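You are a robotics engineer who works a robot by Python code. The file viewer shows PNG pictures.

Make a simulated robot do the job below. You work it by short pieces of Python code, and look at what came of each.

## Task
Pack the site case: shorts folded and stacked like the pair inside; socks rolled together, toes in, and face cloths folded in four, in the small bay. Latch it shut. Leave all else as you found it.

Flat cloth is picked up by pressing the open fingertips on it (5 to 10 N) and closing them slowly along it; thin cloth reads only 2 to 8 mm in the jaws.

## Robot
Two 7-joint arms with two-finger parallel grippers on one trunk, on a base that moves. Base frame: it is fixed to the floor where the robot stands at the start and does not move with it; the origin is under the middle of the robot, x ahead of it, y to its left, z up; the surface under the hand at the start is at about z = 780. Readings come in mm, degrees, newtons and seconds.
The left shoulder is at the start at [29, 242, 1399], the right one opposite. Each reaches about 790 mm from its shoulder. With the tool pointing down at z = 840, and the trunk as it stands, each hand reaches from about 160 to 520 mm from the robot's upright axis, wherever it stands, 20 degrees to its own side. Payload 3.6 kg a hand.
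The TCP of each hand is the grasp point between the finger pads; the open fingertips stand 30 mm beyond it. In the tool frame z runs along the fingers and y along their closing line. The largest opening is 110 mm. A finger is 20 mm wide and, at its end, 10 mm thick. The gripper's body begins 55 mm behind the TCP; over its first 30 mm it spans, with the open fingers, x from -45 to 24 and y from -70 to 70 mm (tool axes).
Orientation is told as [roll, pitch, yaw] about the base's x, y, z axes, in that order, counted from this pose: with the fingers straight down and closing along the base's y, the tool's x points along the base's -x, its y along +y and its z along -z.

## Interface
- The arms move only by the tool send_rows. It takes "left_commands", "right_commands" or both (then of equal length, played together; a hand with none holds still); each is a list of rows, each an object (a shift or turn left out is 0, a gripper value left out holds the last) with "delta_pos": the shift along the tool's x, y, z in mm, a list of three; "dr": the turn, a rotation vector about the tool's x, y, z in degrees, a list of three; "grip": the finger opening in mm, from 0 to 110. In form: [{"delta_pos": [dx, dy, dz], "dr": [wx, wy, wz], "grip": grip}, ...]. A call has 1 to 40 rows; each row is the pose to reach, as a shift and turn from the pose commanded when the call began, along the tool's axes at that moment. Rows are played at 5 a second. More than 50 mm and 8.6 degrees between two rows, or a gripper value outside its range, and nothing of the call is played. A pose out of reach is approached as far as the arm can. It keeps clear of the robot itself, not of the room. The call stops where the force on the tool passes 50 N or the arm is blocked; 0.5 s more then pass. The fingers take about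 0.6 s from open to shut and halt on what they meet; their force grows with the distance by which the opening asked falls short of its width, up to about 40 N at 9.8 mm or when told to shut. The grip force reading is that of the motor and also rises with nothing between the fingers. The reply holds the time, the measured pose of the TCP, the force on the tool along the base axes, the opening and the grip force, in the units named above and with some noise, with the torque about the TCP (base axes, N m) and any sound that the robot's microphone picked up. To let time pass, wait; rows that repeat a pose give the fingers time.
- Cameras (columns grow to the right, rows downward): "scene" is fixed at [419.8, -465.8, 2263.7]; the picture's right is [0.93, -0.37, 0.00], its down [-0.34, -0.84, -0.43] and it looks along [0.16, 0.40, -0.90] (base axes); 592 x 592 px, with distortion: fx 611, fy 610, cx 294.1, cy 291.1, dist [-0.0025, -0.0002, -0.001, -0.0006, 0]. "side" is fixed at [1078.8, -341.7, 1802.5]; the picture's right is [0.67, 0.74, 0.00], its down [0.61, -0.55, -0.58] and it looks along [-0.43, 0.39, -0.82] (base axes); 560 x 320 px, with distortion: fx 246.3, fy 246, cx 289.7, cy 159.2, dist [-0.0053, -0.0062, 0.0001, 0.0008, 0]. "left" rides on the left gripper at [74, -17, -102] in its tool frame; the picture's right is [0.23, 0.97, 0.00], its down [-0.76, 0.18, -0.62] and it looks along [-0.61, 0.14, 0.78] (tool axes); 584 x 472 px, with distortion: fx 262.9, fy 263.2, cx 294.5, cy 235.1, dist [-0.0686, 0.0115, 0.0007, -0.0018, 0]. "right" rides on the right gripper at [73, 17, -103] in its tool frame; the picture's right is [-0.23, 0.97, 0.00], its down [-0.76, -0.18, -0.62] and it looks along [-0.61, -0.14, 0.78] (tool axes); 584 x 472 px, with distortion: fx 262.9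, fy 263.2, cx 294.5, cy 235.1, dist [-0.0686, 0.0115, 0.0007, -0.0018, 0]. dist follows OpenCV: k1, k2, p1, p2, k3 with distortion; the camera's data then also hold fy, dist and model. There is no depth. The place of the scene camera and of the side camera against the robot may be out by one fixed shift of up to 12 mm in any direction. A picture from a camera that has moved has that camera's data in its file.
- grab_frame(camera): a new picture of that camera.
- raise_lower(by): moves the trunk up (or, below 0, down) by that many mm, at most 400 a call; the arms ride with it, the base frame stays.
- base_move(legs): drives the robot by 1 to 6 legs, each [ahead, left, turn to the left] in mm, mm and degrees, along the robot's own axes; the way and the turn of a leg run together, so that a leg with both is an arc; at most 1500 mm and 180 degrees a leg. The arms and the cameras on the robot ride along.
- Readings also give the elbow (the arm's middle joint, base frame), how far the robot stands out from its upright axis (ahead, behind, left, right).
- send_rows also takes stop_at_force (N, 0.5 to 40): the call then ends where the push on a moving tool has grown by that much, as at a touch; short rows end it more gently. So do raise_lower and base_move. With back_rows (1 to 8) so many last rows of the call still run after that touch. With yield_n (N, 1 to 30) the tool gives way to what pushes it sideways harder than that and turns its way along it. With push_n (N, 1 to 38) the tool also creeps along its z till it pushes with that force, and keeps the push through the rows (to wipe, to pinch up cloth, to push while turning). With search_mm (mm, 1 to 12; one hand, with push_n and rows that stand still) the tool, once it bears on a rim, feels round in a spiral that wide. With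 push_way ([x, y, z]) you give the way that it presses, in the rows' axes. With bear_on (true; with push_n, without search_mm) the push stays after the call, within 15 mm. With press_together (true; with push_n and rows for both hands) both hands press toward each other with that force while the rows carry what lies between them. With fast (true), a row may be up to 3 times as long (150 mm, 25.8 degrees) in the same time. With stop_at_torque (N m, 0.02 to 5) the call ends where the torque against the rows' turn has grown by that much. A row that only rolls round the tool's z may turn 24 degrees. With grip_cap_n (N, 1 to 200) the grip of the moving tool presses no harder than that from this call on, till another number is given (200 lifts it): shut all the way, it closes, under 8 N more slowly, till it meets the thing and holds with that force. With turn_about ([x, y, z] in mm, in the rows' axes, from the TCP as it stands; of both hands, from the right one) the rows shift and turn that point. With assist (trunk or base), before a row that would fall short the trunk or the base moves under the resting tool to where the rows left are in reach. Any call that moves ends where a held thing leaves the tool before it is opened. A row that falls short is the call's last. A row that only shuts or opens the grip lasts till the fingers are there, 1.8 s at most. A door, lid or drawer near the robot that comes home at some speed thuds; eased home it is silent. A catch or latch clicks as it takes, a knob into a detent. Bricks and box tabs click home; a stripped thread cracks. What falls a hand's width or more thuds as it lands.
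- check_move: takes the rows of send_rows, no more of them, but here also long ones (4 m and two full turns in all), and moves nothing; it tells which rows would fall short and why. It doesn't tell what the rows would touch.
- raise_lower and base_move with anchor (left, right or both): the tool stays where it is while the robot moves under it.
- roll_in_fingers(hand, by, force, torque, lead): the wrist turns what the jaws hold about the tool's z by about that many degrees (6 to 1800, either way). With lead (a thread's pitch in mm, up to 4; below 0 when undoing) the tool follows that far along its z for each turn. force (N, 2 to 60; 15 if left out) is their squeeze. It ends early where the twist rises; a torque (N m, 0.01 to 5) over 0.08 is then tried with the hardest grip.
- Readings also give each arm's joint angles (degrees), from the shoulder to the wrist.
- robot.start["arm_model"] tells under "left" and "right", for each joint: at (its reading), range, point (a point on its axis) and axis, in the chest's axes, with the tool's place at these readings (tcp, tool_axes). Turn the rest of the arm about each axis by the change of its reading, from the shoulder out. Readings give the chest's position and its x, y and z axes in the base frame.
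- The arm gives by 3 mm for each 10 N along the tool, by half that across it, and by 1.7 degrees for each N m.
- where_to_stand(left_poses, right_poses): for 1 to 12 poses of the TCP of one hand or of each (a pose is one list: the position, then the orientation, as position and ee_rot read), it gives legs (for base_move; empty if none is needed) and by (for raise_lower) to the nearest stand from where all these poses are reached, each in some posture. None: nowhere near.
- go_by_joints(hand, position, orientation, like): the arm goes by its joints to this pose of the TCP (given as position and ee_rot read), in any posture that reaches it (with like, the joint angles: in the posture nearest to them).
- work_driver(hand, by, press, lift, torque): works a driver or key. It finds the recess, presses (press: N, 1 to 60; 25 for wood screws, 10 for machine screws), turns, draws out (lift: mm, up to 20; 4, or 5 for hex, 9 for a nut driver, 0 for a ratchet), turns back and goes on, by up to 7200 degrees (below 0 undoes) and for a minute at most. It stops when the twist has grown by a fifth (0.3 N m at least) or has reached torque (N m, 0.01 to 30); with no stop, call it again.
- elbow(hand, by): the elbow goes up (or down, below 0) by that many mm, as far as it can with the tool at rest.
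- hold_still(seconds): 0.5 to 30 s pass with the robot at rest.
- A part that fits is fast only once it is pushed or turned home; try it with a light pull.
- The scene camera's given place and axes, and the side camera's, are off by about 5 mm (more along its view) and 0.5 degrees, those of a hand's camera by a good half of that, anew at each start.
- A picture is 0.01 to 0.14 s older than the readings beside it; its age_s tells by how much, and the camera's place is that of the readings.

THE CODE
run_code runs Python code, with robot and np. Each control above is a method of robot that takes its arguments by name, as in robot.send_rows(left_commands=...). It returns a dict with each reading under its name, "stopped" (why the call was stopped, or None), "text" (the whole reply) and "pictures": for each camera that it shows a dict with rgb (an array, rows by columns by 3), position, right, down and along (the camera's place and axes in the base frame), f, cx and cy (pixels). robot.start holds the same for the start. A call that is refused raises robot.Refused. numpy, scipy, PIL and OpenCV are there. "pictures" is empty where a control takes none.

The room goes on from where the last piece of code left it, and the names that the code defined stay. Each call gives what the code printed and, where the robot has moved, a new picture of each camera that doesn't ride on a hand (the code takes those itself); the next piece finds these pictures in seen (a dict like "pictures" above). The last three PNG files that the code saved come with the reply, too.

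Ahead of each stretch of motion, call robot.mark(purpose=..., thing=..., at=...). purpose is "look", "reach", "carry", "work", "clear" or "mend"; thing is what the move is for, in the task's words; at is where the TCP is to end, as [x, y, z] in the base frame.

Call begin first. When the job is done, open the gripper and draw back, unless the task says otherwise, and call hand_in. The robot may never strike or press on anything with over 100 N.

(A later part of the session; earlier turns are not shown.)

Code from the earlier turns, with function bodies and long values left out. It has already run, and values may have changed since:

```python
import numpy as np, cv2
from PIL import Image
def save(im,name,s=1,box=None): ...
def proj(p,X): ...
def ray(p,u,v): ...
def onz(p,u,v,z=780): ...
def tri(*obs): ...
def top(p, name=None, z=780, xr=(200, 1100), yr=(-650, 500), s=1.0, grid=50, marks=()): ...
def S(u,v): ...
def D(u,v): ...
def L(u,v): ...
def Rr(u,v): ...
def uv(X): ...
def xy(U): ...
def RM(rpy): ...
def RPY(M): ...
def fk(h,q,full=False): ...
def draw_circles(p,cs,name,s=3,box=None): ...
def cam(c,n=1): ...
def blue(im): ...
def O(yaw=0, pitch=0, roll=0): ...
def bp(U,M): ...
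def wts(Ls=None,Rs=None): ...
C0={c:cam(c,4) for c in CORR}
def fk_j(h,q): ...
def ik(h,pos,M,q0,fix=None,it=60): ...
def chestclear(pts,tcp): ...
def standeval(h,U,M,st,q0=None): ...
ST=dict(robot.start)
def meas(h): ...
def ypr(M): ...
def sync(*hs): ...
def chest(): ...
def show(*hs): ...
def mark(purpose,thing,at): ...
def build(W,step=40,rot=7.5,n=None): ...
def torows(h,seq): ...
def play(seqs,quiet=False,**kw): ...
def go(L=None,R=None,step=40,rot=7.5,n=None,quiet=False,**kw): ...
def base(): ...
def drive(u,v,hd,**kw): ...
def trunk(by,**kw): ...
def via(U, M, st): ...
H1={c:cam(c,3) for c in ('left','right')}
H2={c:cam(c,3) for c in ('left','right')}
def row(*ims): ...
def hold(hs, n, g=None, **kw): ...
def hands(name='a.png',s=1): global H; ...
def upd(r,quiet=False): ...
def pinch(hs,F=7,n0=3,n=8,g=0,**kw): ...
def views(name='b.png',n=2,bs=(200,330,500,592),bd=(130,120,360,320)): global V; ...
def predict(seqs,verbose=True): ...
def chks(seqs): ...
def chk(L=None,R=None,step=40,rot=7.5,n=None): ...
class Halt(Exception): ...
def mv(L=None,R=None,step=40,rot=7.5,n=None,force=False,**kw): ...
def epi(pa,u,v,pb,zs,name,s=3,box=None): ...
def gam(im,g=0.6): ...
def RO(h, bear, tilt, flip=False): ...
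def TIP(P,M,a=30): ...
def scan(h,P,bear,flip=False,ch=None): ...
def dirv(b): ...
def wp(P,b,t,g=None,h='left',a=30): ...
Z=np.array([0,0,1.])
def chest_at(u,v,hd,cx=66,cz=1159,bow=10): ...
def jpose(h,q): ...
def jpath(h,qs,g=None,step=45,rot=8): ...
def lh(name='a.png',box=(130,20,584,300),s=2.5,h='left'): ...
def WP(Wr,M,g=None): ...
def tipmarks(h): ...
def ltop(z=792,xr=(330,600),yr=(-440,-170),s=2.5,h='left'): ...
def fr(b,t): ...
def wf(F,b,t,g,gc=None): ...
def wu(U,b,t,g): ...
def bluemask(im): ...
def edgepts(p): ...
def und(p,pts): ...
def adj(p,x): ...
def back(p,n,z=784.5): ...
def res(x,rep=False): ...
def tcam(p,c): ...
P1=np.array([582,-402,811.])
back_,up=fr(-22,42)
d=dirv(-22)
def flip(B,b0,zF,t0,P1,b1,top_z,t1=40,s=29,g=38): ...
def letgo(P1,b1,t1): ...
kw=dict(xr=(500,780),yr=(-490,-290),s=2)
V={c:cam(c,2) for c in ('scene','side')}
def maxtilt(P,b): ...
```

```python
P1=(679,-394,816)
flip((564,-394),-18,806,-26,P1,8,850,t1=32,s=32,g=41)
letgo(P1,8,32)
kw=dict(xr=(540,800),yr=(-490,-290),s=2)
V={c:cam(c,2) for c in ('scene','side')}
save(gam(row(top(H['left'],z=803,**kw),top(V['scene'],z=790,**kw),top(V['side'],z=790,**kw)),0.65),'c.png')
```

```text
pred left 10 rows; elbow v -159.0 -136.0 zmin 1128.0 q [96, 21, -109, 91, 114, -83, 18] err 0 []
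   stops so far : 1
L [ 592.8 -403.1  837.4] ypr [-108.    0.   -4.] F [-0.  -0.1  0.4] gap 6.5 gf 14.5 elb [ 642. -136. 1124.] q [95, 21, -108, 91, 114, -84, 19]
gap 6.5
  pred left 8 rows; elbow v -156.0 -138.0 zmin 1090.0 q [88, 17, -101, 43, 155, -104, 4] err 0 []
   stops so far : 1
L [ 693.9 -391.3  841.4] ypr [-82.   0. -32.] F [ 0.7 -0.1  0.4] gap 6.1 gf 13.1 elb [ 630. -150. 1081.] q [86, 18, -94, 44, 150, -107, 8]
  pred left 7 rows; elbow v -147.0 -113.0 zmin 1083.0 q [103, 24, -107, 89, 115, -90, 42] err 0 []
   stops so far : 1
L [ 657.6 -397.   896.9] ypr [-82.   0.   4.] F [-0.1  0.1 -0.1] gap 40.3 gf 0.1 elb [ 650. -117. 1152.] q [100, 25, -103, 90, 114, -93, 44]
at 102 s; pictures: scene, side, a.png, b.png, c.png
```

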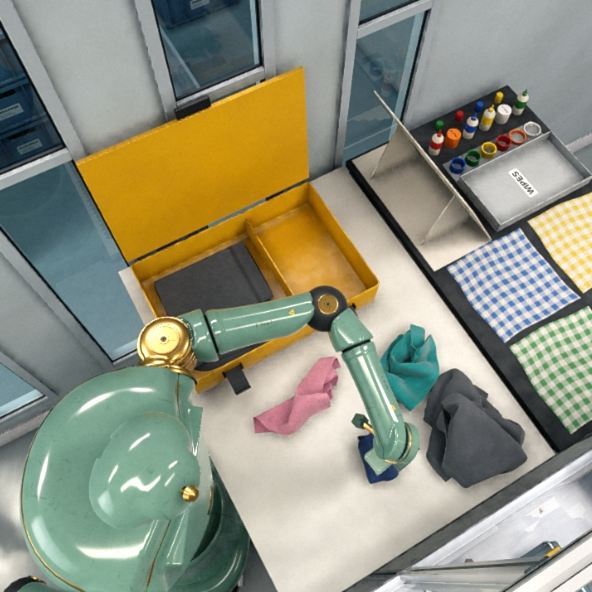

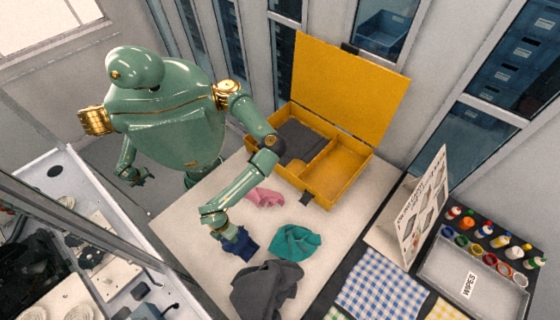

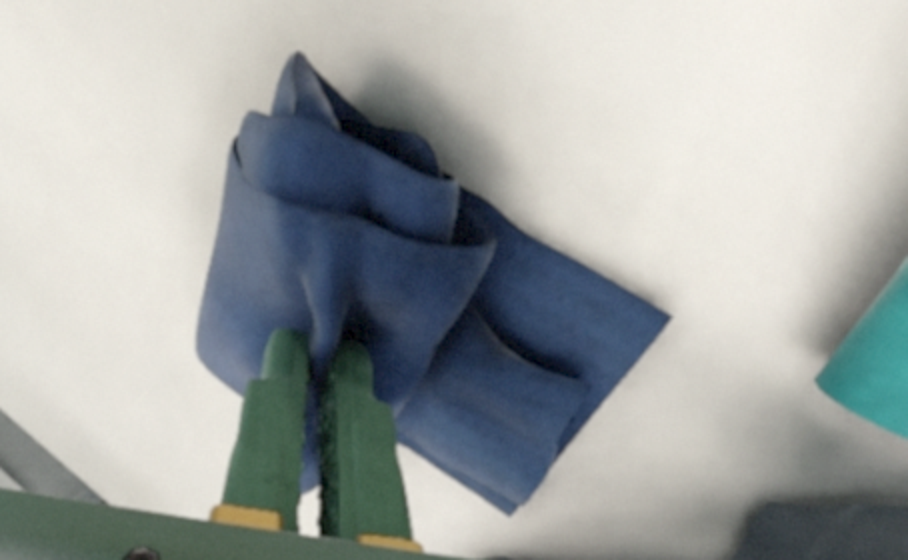

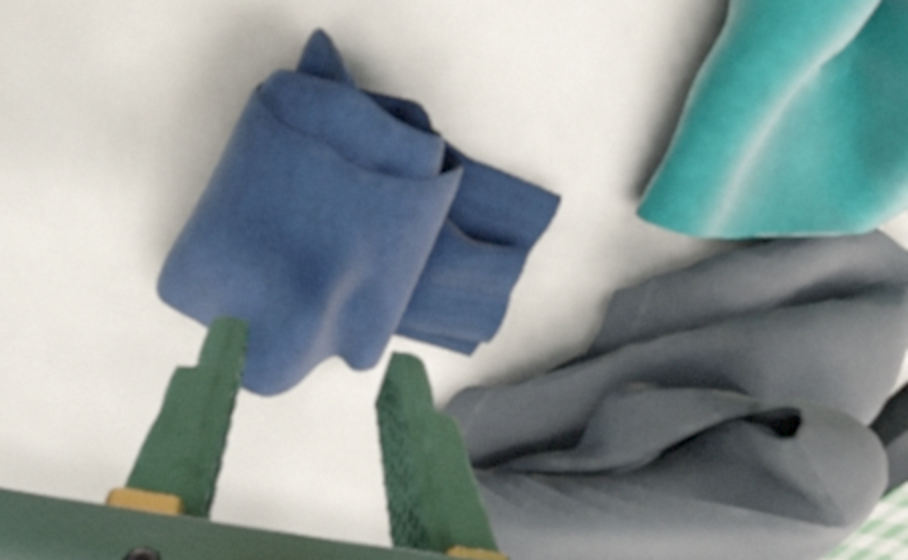

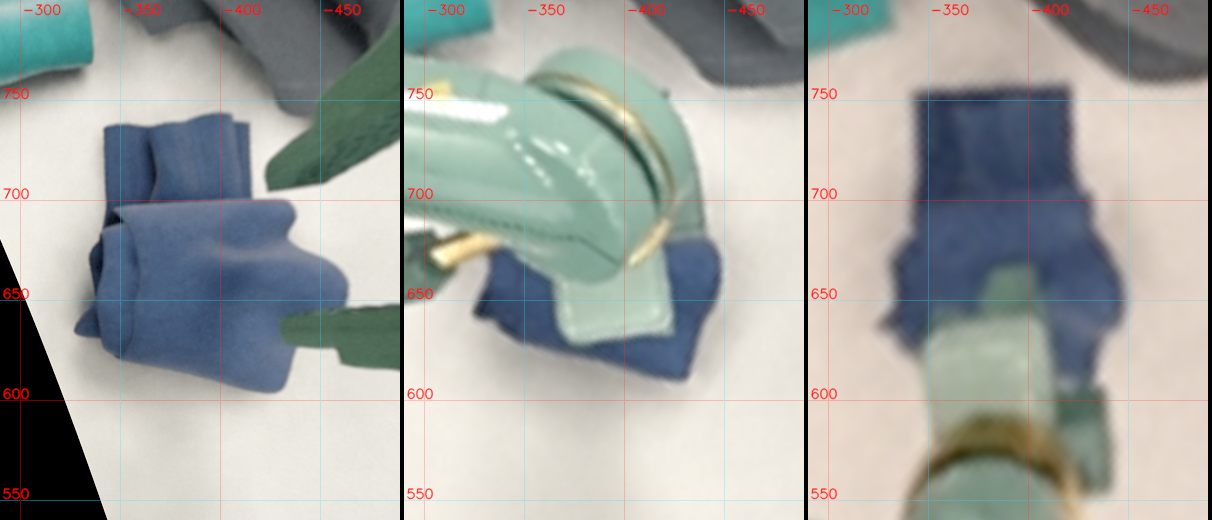

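```python
P1=(722,-383,820)
flip((614,-387),-5,807,-25,P1,4,852,t1=24,s=36,g=45)
letgo(P1,4,24)
kw=dict(xr=(580,820),yr=(-490,-290),s=2)
V={c:cam(c,2) for c in ('scene','side')}
save(gam(row(top(H['left'],z=803,**kw),top(V['scene'],z=795,**kw),top(V['side'],z=795,**kw)),0.65),'c.png')
```

```text
pred left 9 rows; elbow v -140.0 -115.0 zmin 1115.0 q [93, 25, -104, 84, 115, -87, 22] err 0 []
   stops so far : 1
L [ 647.7 -389.5  838. ] ypr [-95.   0.  -4.] F [-0.3 -0.1  0.7] gap 7.2 gf 40.2 elb [ 647. -113. 1111.] q [92, 26, -102, 84, 114, -88, 23]
gap 7.2
  pred left 8 rows; elbow v -164.0 -115.0 zmin 1092.0 q [88, 15, -96, 37, 145, -108, 1] err 0 []
   stops so far : 1
L [ 734.2 -381.5  847. ] ypr [-86.  -0. -24.] F [ 0.7 -0.1  0.7] gap 6.8 gf 39.9 elb [ 627. -164. 1090.] q [88, 16, -94, 37, 144, -108, 1]
  pred left 6 rows; elbow v -155.0 -106.0 zmin 1094.0 q [102, 27, -105, 84, 116, -91, 31] err 0 []
   stops so far : 1
L [ 700.  -384.7  901.2] ypr [-86.  -0.   4.] F [-0.4 -0.3 -0.2] gap 39.9 gf 0.0 elb [ 652. -107. 1161.] q [102, 27, -106, 84, 116, -91, 31]
at 108 s; pictures: scene, side, a.png, b.png, c.png
```

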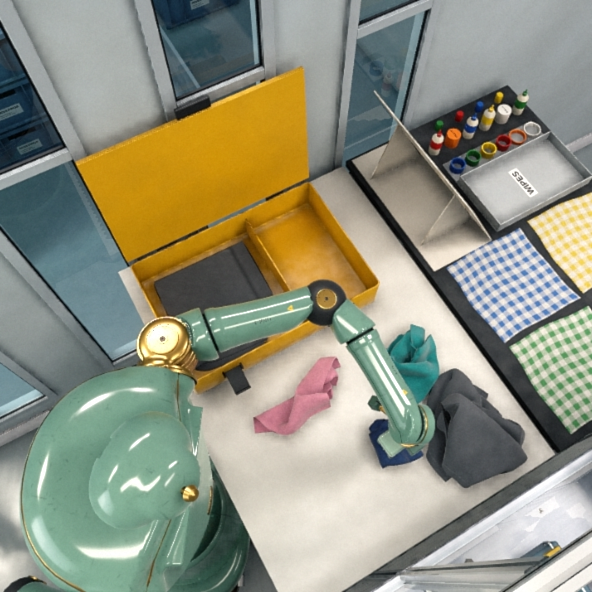

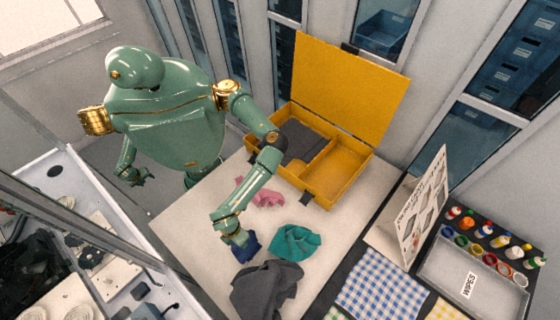

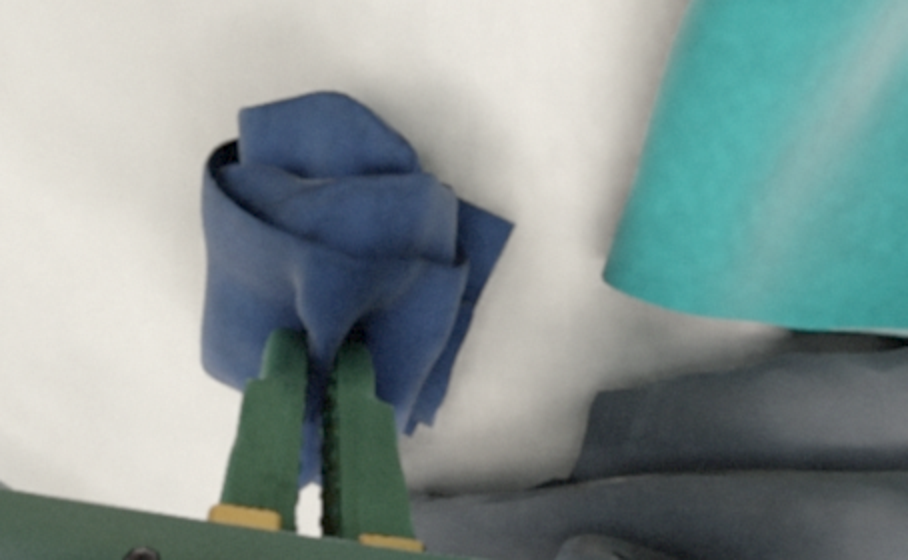

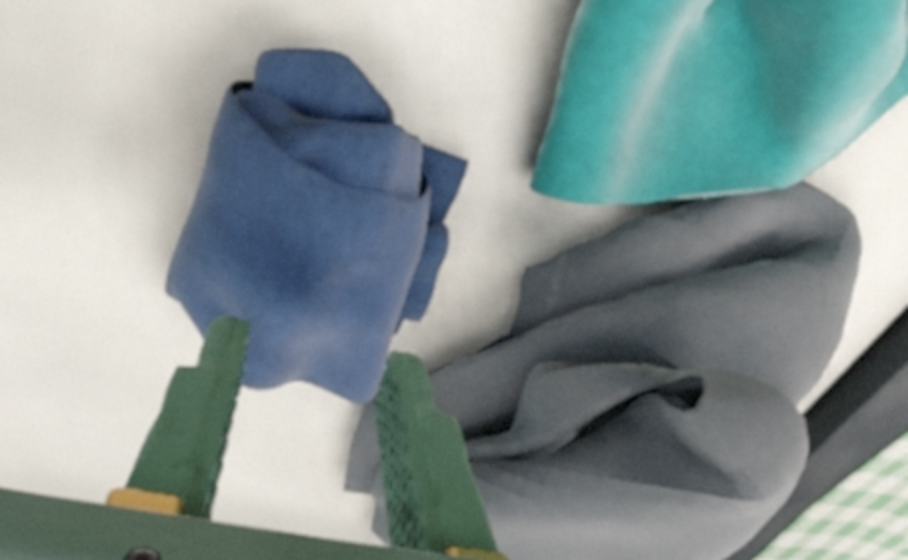

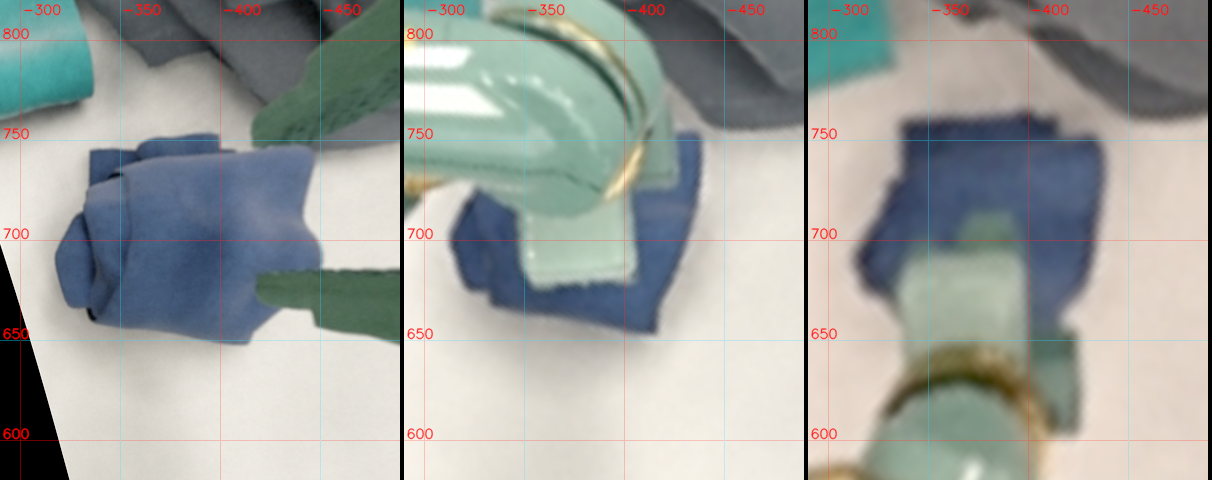

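```python
C=np.array([710,-374,0.])
mark('reach','socks',C+Z*817)
mv([wp(C+Z*835,0,0,110),wp(C+Z*786.5,0,0,110)],step=25)
lh('a.png',s=2)
mv([wp(C+Z*787,0,0,32)],n=[3])
lh('b.png',s=2)
```

```text
pred left 4 rows; elbow v -109.0 -102.0 zmin 1105.0 q [91, 26, -105, 74, 111, -83, 17] err 0 []
   stops so far : 1
L [ 709.9 -374.   816.1] ypr [-90.   0.  -0.] F [-0.2 -0.2  0.1] gap 109.8 gf 0.1 elb [ 646. -108. 1104.] q [91, 26, -104, 75, 111, -83, 17]
  pred left 3 rows; elbow v -109.0 -109.0 zmin 1104.0 q [91, 26, -104, 74, 111, -84, 17] err 0 []
   stops so far : 1
L [ 710.1 -374.1  816.4] ypr [-90.   0.  -0.] F [-0.  -0.1  1.2] gap 32.3 gf 2.5 elb [ 647. -109. 1108.] q [92, 26, -106, 75, 112, -82, 17]
at 112 s; pictures: scene, side, a.png, b.png
```

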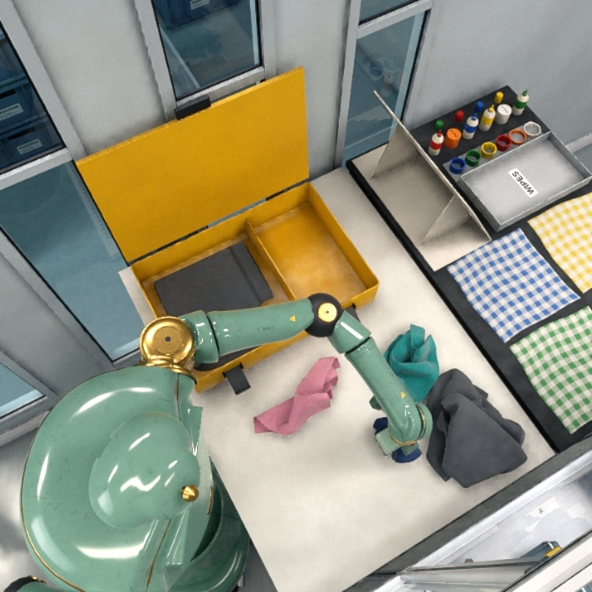

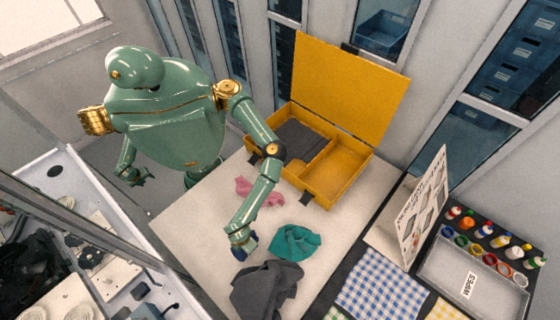

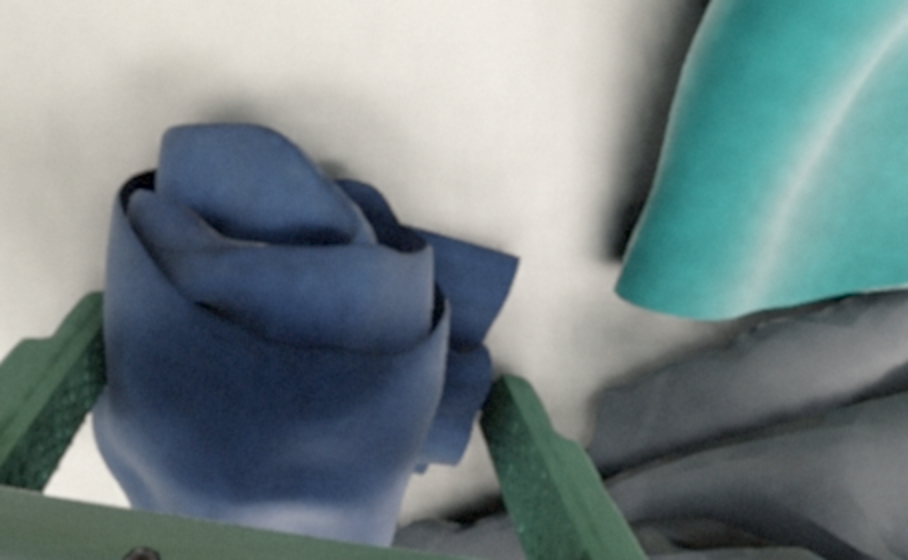

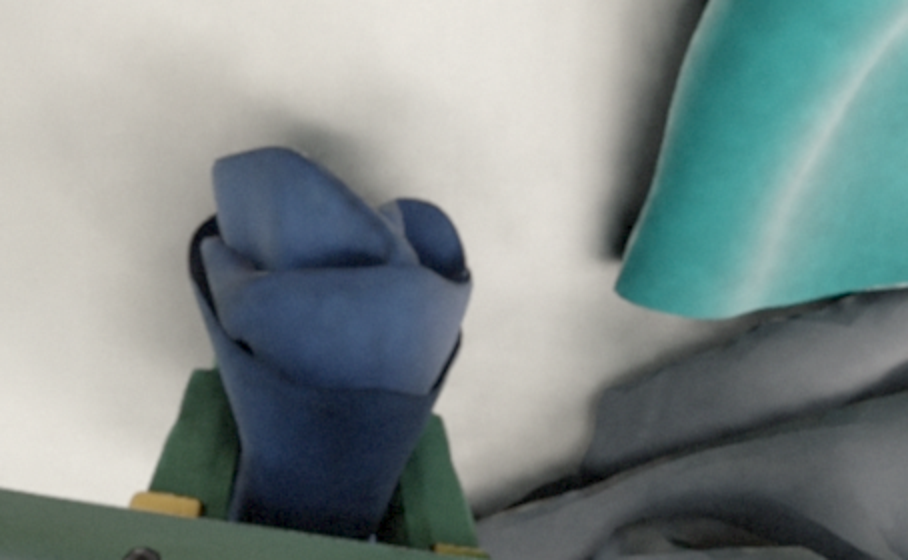

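```python
mark('carry','socks',[765,228,822])
w=[([710,-374,826],None,26),([712,-365,900],),([735,-200,990],O(-60))]
mv(w,step=35)
hands('a.png'); views('b.png',bs=(230,240,500,480),bd=(200,120,380,300))
chk([([765,60,990],O(-20)),([765,215,930],O(0)),([765,225,822],O(0))])
V0=dict(V); HL0=H['left']
for n,o in {'far front':[(V['scene'],378.3,283.3),(V['side'],330.4,202.1)],'far back':[(V['scene'],309.8,182.8),(V['side'],373.9,149.6)],'div back':[(V['scene'],246.3,219.3),(V['side'],337.6,134.1)],'lid far':[(V['scene'],302.3,67.3),(V['side'],410.4,78.9)],'lid near':[(V['scene'],75.8,161.3),(V['side'],296.4,30.1)]}.items(): print(n,tri(*o)[0].round())
```

```text
pred left 10 rows; elbow v -108.0 69.0 zmin 1113.0 q [119, 59, -111, 103, 130, -101, 46] err 0 []
   stops so far : 1
L [ 734.5 -200.4  988.9] ypr [-60.   0.   0.] F [-0.2 -0.2 -0.5] gap 27.0 gf 2.8 elb [ 630.   69. 1206.] q [119, 59, -110, 103, 129, -101, 46]
  pred left 15 rows; elbow v 101.0 235.0 zmin 1113.0 q [133, 101, -143, 71, 114, -82, 30] err 0 []
far front [875. -36. 879.]
far back [876. 310. 890.]
div back [679. 311. 855.]
lid far [ 879.  363. 1257.]
lid near [ 351.  363. 1259.]
at 115 s; pictures: scene, side, a.png, b.png
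```

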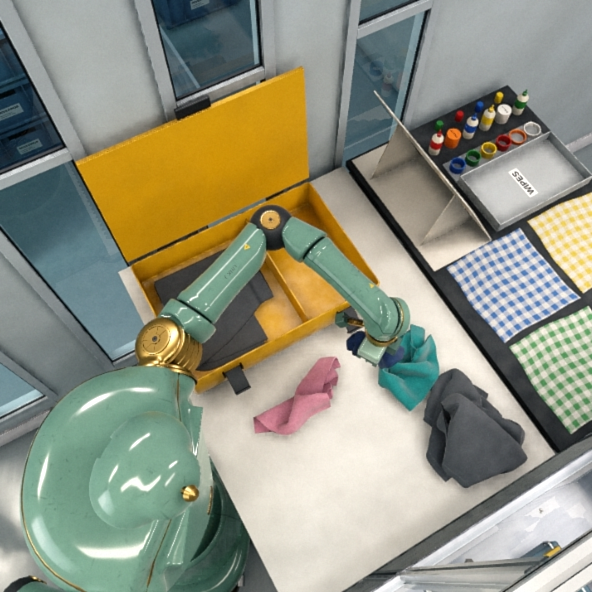

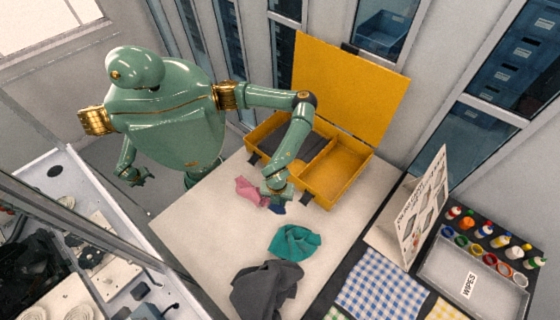

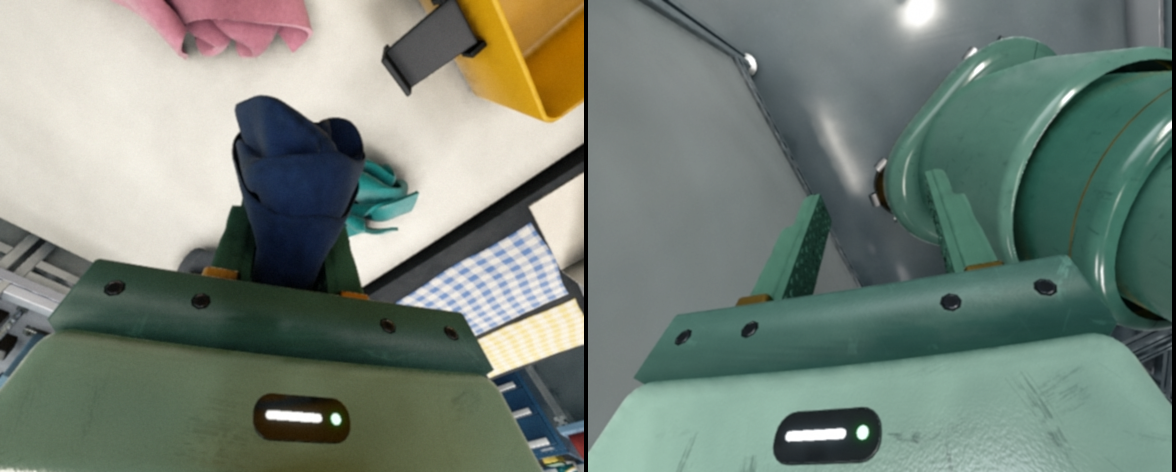

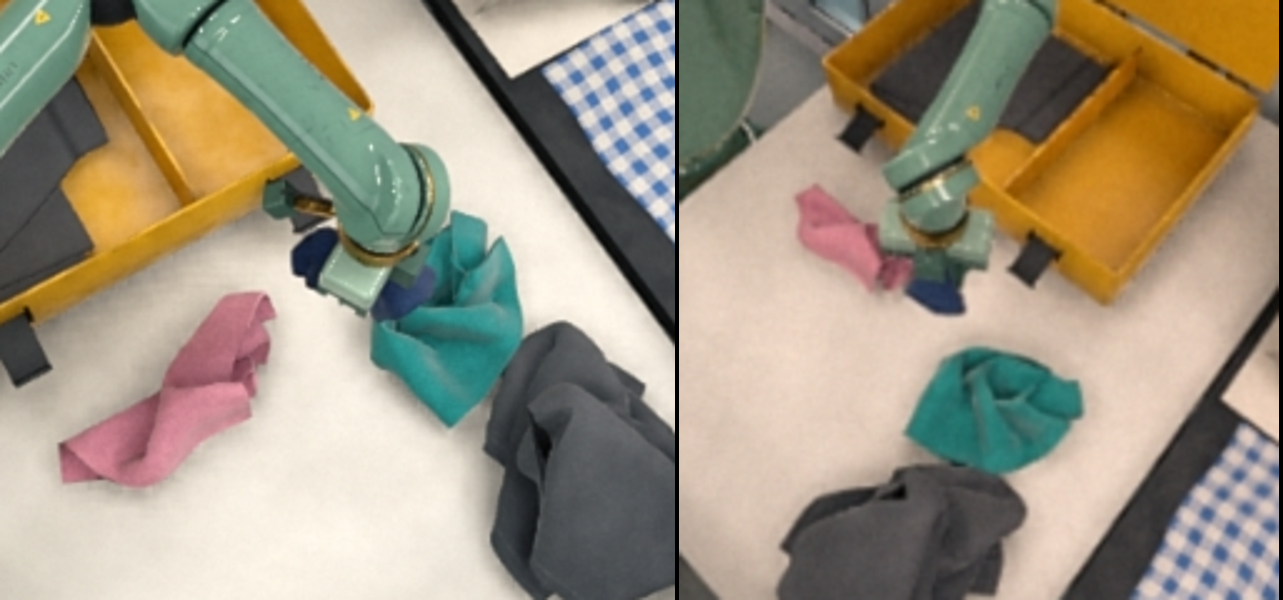

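```python
mark('carry','socks',[776,226,822])
mv([([768,40,990],O(-25)),([776,205,940],O(0)),([776,226,842],O(0))],step=[45,40,30])
r=mv([([776,226,820],)],step=10,stop_at_force=3)
lh('a.png',box=(0,0,584,330),s=1.6)
```

```text
pred left 15 rows; elbow v 103.0 230.0 zmin 1123.0 q [128, 98, -137, 70, 117, -84, 29] err 0 []
STOPPED: stopped in row 6 (left hand): the held thing left the tool; the commanded pose is now the measured one
   stops so far : 1
   stopped in row 6 (left hand) : the held thing left the tool; the commanded pose is now the measured one
L [766.7  30.6 988.6] ypr [-27.  -0.  -0.] F [-0.1 -0.2 -0.6] gap 25.5 gf 2.6 elb [ 534.  202. 1157.] q [123, 91, -109, 100, 129, -116, 54]
Traceback (most recent call last):
  File "code52", line 3, in <module>
    mv([([768,40,990],O(-25)),([776,205,940],O(0)),([776,226,842],O(0))],step=[45,40,30])
    ~~^^^^^^^^^^^^^^^^^^^^^^^^^^^^^^^^^^^^^^^^^^^^^^^^^^^^^^^^^^^^^^^^^^^^^^^^^^^^^^^^^^^
  File "code19", line 39, in mv
    if r['stopped'] and 'stop_at_force' not in kw: raise Halt('stopped')
                                                   ^^^^^^^^^^^^^^^^^^^^^
Halt: stopped
at 117 s; pictures: scene, side
```

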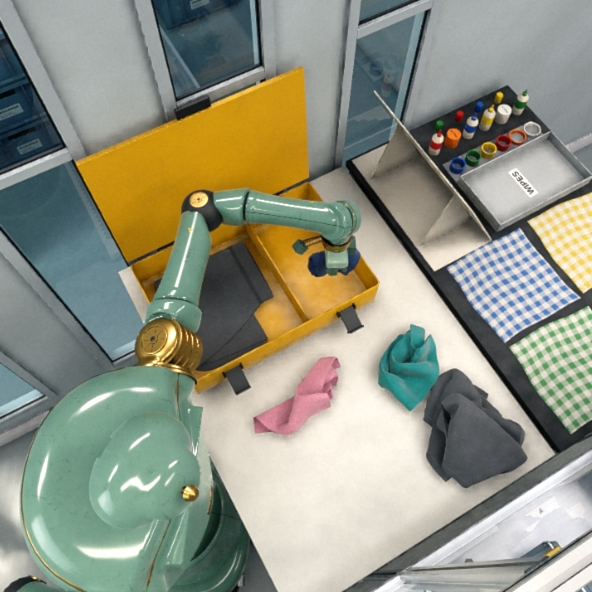

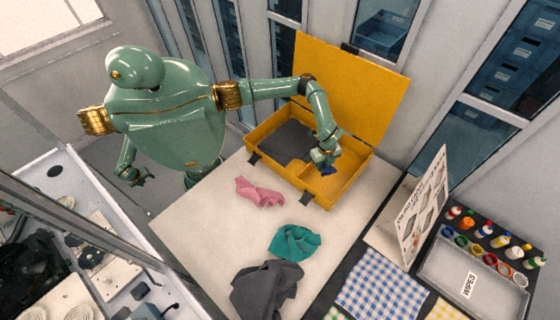

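```python
lh('a.png',box=(0,0,584,330),s=1.6); views('b.png',bs=(250,190,400,330),bd=(280,110,380,210))
```

```text
at 117 s; pictures: a.png, b.png
```

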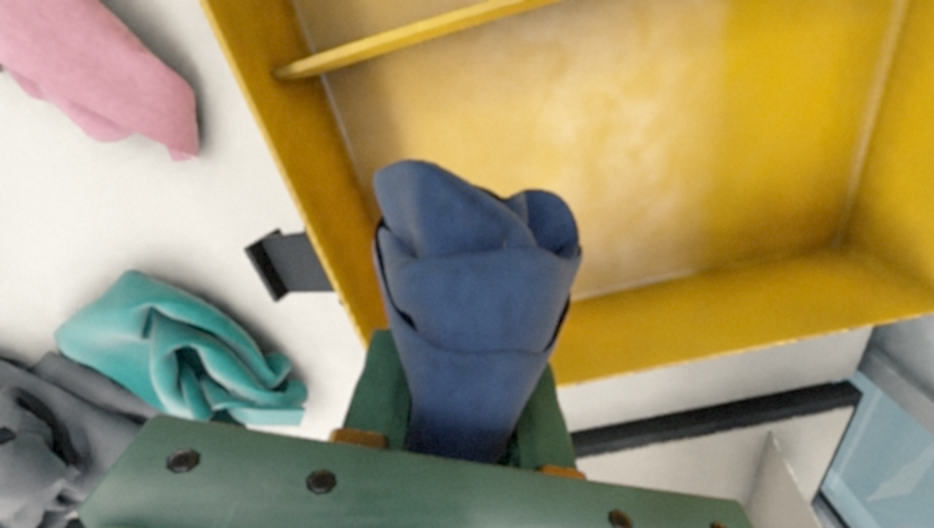

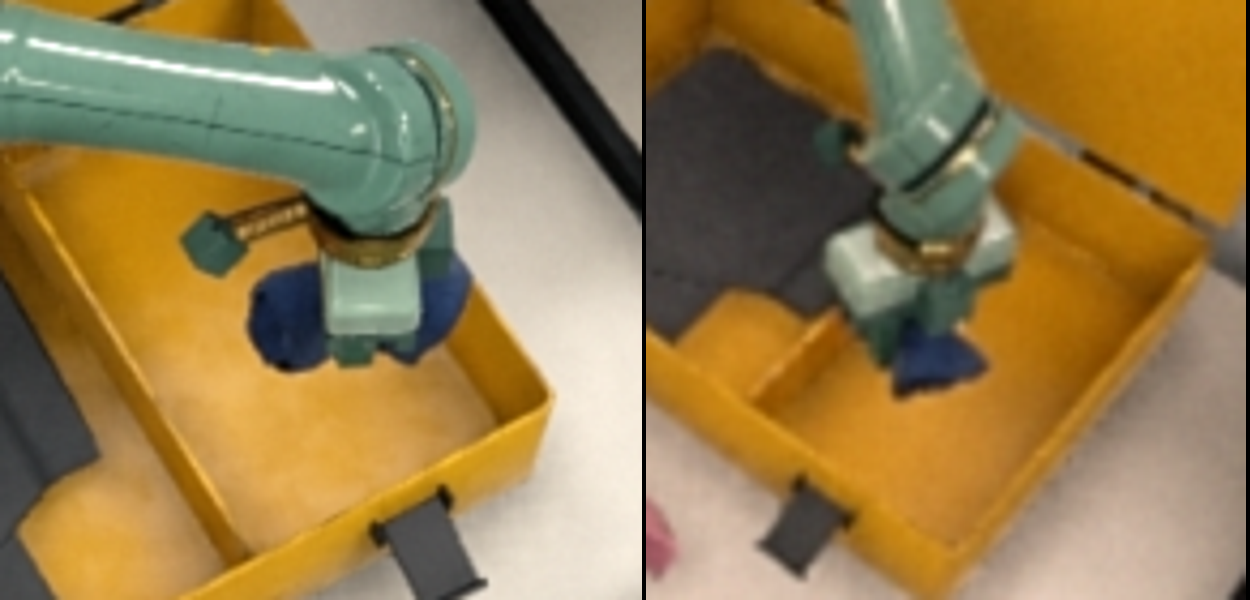

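```python
mv([([776,205,940],O(0)),([776,226,842],O(0))],step=[40,30])
r=mv([([776,226,819],)],step=10,stop_at_force=3)
lh('a.png',box=(0,0,584,330),s=1.6)
```

```text
pred left 10 rows; elbow v 214.0 231.0 zmin 1129.0 q [121, 98, -132, 70, 118, -82, 29] err 0 []
   stops so far : 1
L [775.9 227.5 842.2] ypr [-0. -0.  0.] F [-0.  -0.1 -0.5] gap 25.5 gf 3.4 elb [ 506.  221. 1136.] q [115, 97, -127, 70, 120, -81, 28]
  pred left 3 rows; elbow v 214.0 219.0 zmin 1136.0 q [113, 94, -132, 68, 122, -74, 24] err 0 []
   stops so far : 1
L [776.3 225.9 820. ] ypr [-0. -0. -0.] F [-0.1  0.2  2.3] gap 25.5 gf 2.5 elb [ 517.  213. 1137.] q [112, 94, -131, 67, 122, -74, 24]
at 121 s; pictures: scene, side, a.png
```

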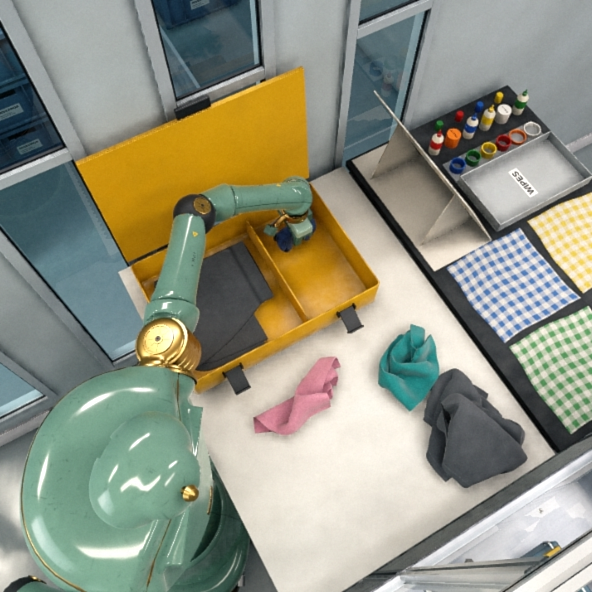

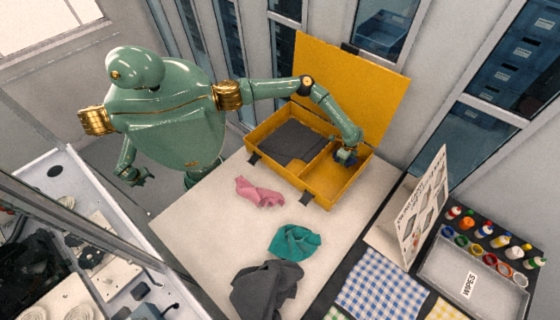

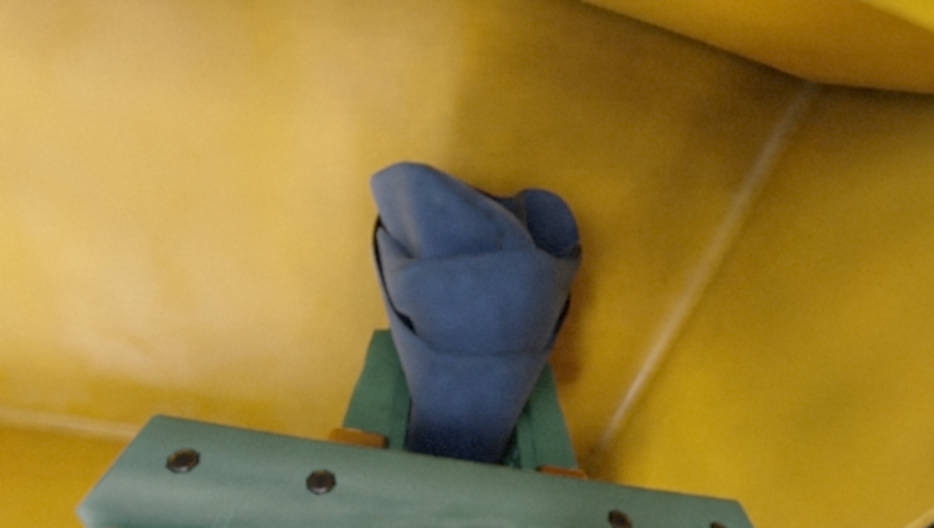

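```python
mark('clear','socks',[740,170,930])
mv([([776,226,822],None,84),([776,224,885],None,88),([765,195,935],O(0,5),80)],step=30,n=[2,0,0])
lh('a.png',box=(100,0,584,300),s=2); views('b.png',bs=(230,170,400,330),bd=(280,110,380,210))
```

```text
pred left 7 rows; elbow v 214.0 242.0 zmin 1128.0 q [118, 107, -108, 88, 115, -102, 47] err 0 []
   stops so far : 1
L [765.1 195.1 935.9] ypr [0. 5. 0.] F [-0.1 -0.1 -0.2] gap 80.2 gf 0.1 elb [ 463.  242. 1142.] q [109, 106, -102, 88, 116, -99, 46]
at 128 s; pictures: scene, side, a.png, b.png
```

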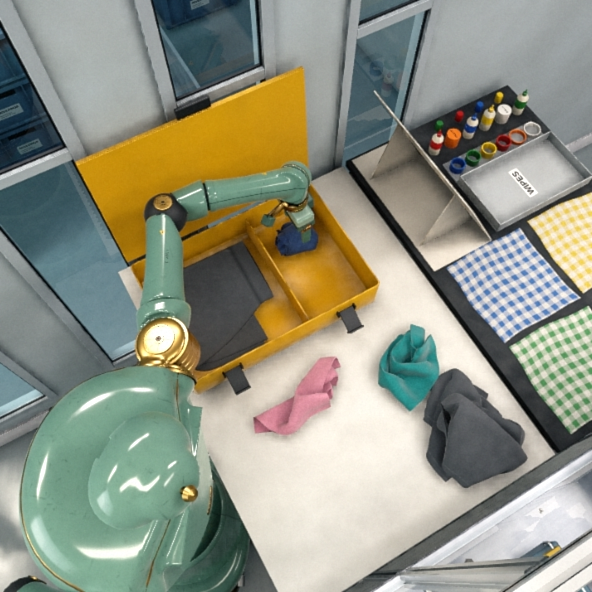

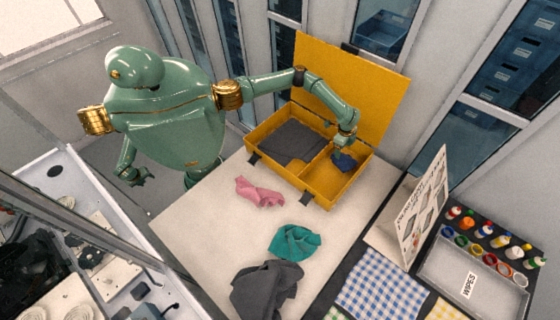

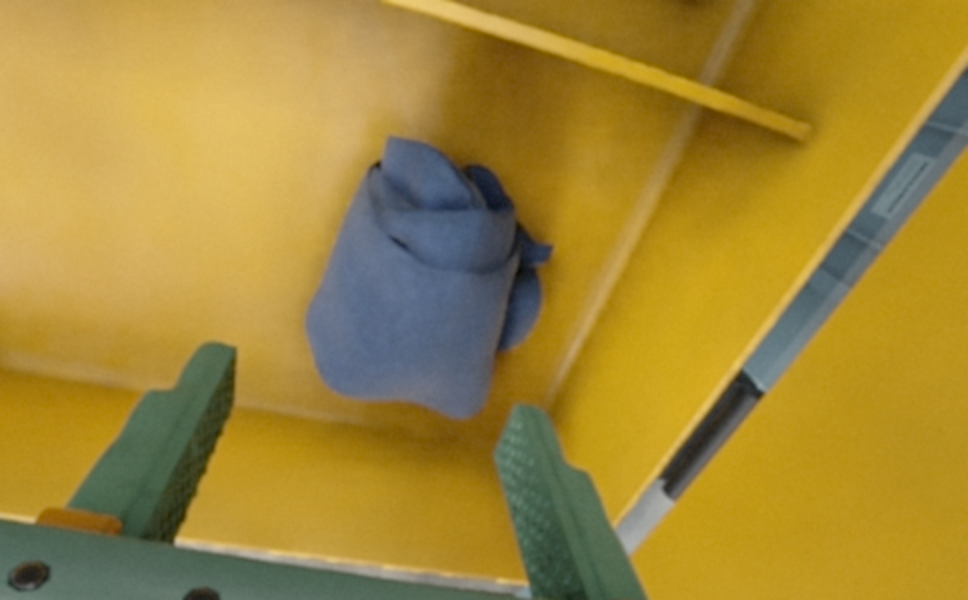

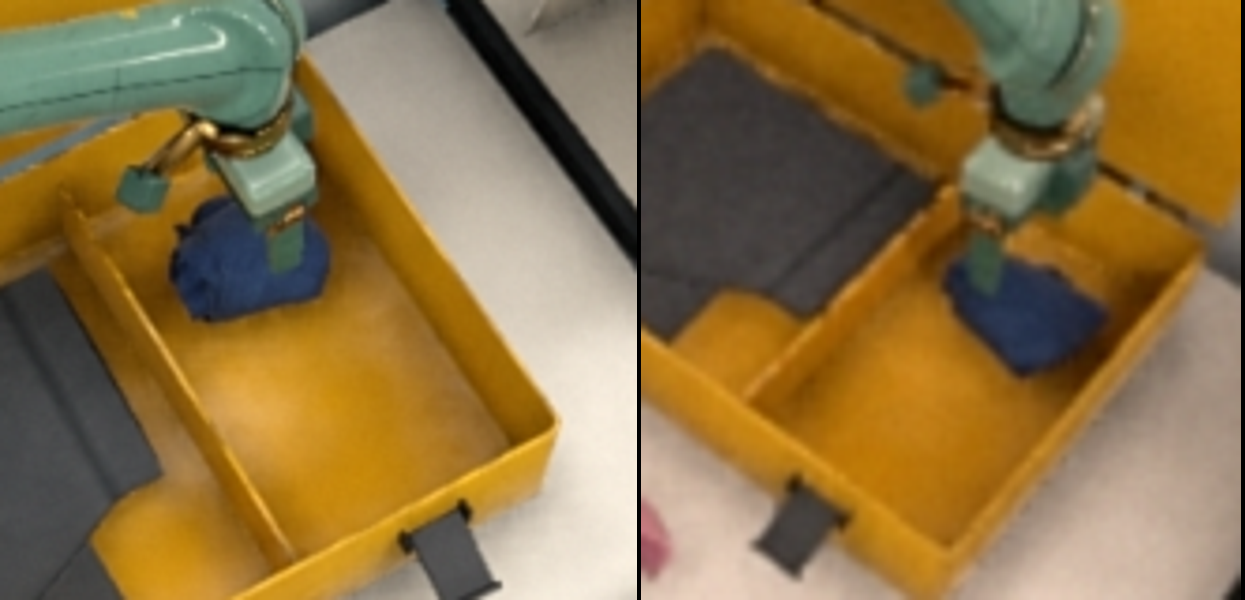

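```python
mark('reach','face cloths',[570,-165,950])
mv([([690,40,975],O(-35),60),([570,-165,950],O(-85),40)],step=45)
H['left']=cam('left',3); save(gam(H['left']['rgb'],0.9),'a.png',2.4,(40,0,584,280))
save(top(H['left'],z=800,xr=(390,750),yr=(-290,-70),s=2.8),'b.png')
```

```text
pred left 12 rows; elbow v 121.0 244.0 zmin 1143.0 q [104, 71, -98, 141, 120, -104, 51] err 0 []
   stops so far : 1
L [ 569.2 -165.3  949.7] ypr [-85.  -0.  -0.] F [-0.  -0.1 -0.2] gap 40.3 gf 0.1 elb [ 609.  121. 1160.] q [104, 70, -98, 141, 120, -104, 51]
at 131 s; pictures: scene, side, a.png, b.png
```

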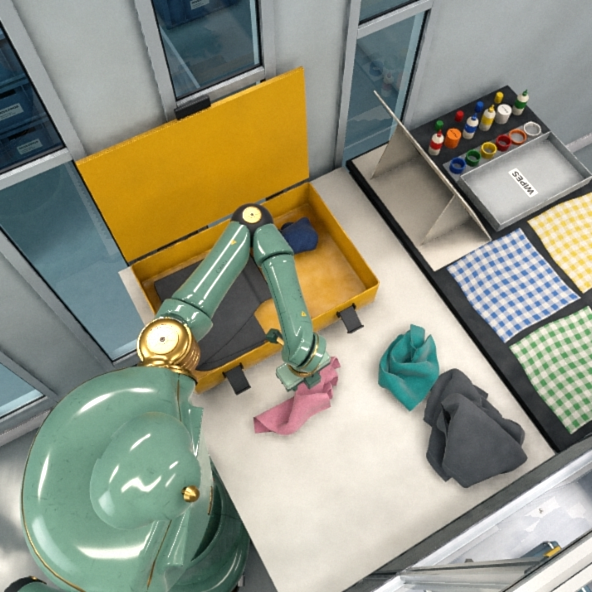

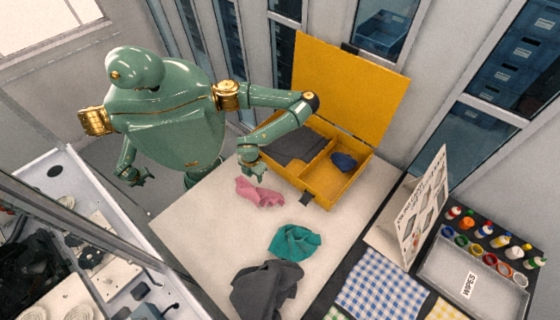

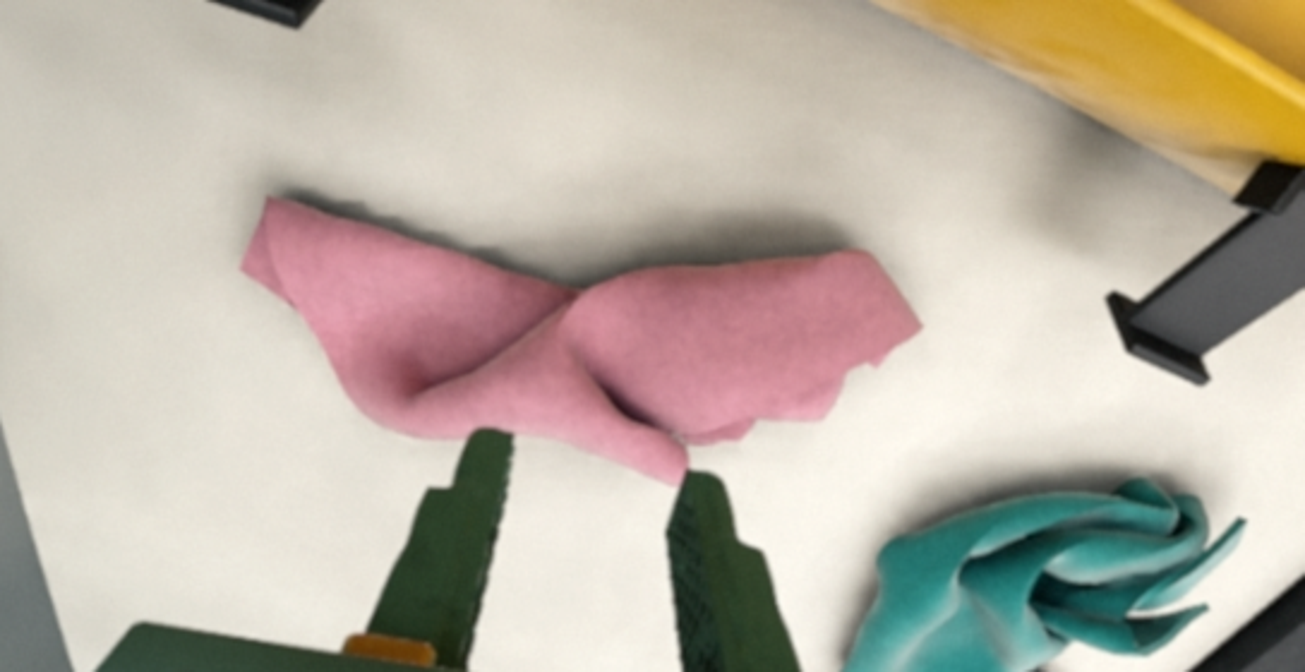

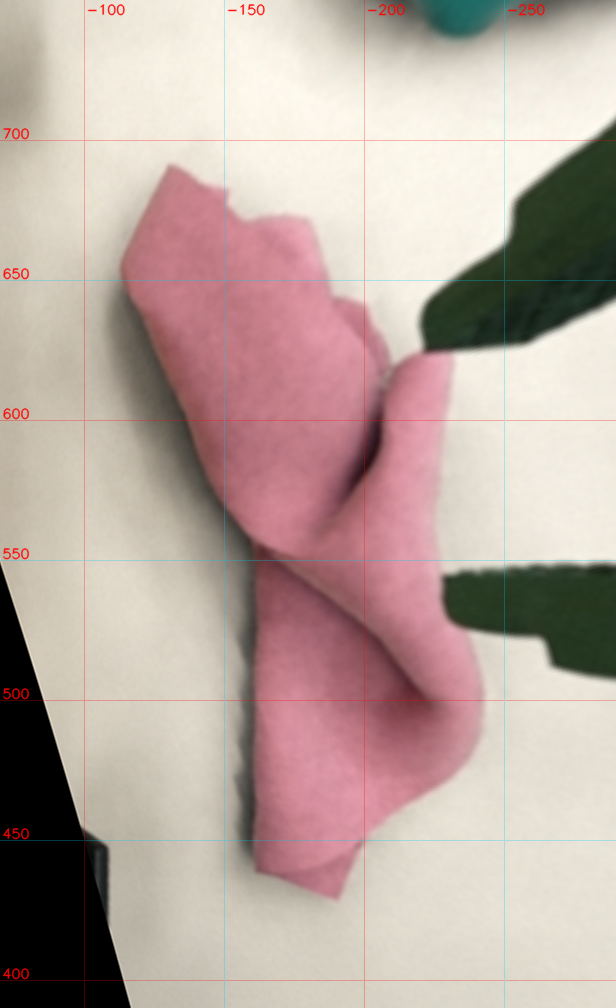

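```python
mark('reach','face cloths',[570,-165,950])
drive(108,-158,-8,anchor='left')
cands=[[WP([190,-480,900],O(12,-10,10)),WP([270,-480,965],O(10,15,8)),WP([350,-465,1010],O(5,35)),WP([440,-440,1050],O(0,40))],
       [WP([200,-490,930],O(12,-5,10)),WP([290,-490,985],O(10,20,8)),WP([440,-450,1060],O(0,40))]]
for w in cands: print(chk(R=w),[(a[0]+30*a[1][:,2]).round() for a in w])
```

```text
stops so far : 1
base [ 108.6 -158.4   -8.1] chest [ 170. -166. 1160.]
L [ 570.5 -165.1  949.9] ypr [-85.  -0.  -0.] F [-0.1 -0.1  0. ] gap 40.3 gf 0.0 elb [ 532.  121. 1158.] q [101, 23, -94, 103, 123, -105, 36]
R [  97.7 -460.1  664.8] ypr [ 17. -15.  10.] F [0.1 0.8 0.1] gap 57.8 gf 0.0 elb [ -81. -351.  959.] q [-46, -6, 18, 128, 154, 110, 102]
  pred right 15 rows; elbow v -385.0 -360.0 zmin 845.0 q [19, -10, 4, 130, 136, 123, 123] err 14 []
  check: right hand would fall short: row 5, 6, 7, 8, 9, 10, 11, 12, 13 (row 5: joint 4 at its end (1 is at the shoulder); short by 24.0 mm and 3.0 degrees; another posture of the arm reaches the last pose; with assist the robot looks for a place from which the rows are in reach)
False [array([ 145., -450.,  687.]), array([ 320., -440.,  755.]), array([ 476., -454.,  830.]), array([ 581., -440.,  881.])]
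  pred right 14 rows; elbow v -416.0 -361.0 zmin 843.0 q [20, -4, 3, 131, 138, 127, 125] err 24 []
  check: right hand would fall short: row 4, 5, 6, 7, 8, 9, 10, 11, 12, 13, 14 (row 4: joint 4 at its end (1 is at the shoulder); short by 24.0 mm and 3.0 degrees; another posture of the arm reaches the last pose; with assist the robot looks for a place from which the rows are in reach)
False [array([ 174., -457.,  714.]), array([ 358., -447.,  780.]), array([ 581., -450.,  891.])]
at 135 s; pictures: scene, side
```

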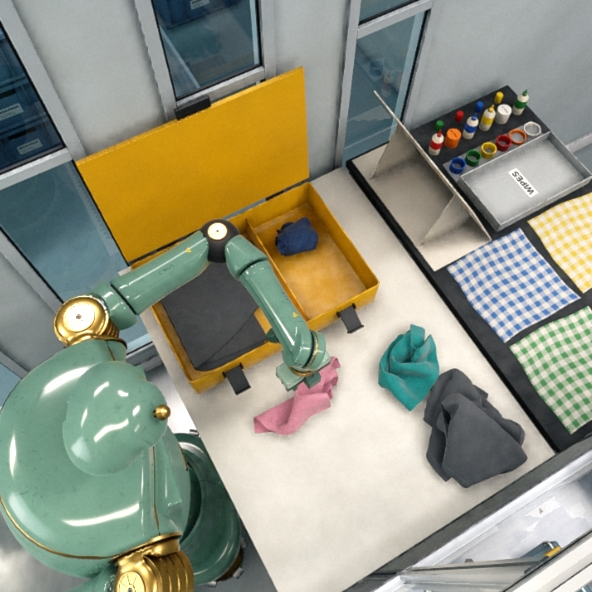

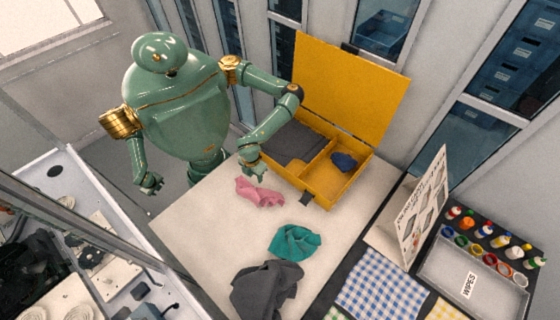

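```python
def crop(p,X,r,size=520,g=0.9):
    c=proj(p,X); w=r*p['f']/((np.array(X)-p['position'])@p['along'])
    return gam(np.array(Image.fromarray(p['rgb']).transform((size,size),Image.EXTENT,(c[0]-w,c[1]-w,c[0]+w,c[1]+w),Image.BICUBIC)),g)
V={c:cam(c,6) for c in ('scene','side')}
X=[650,-175,800]
save(np.vstack([row(crop(H1['right'],X,80,400),crop(HL0,X,80,400),crop(V['side'],X,80,400)),row(crop(C0['scene'],X,80,400),crop(H2['left'],[450,-185,795],60,400),crop(C0['right'],[450,-185,795],60,400))]),'a.png')
```

```text
at 135 s; pictures: a.png
```

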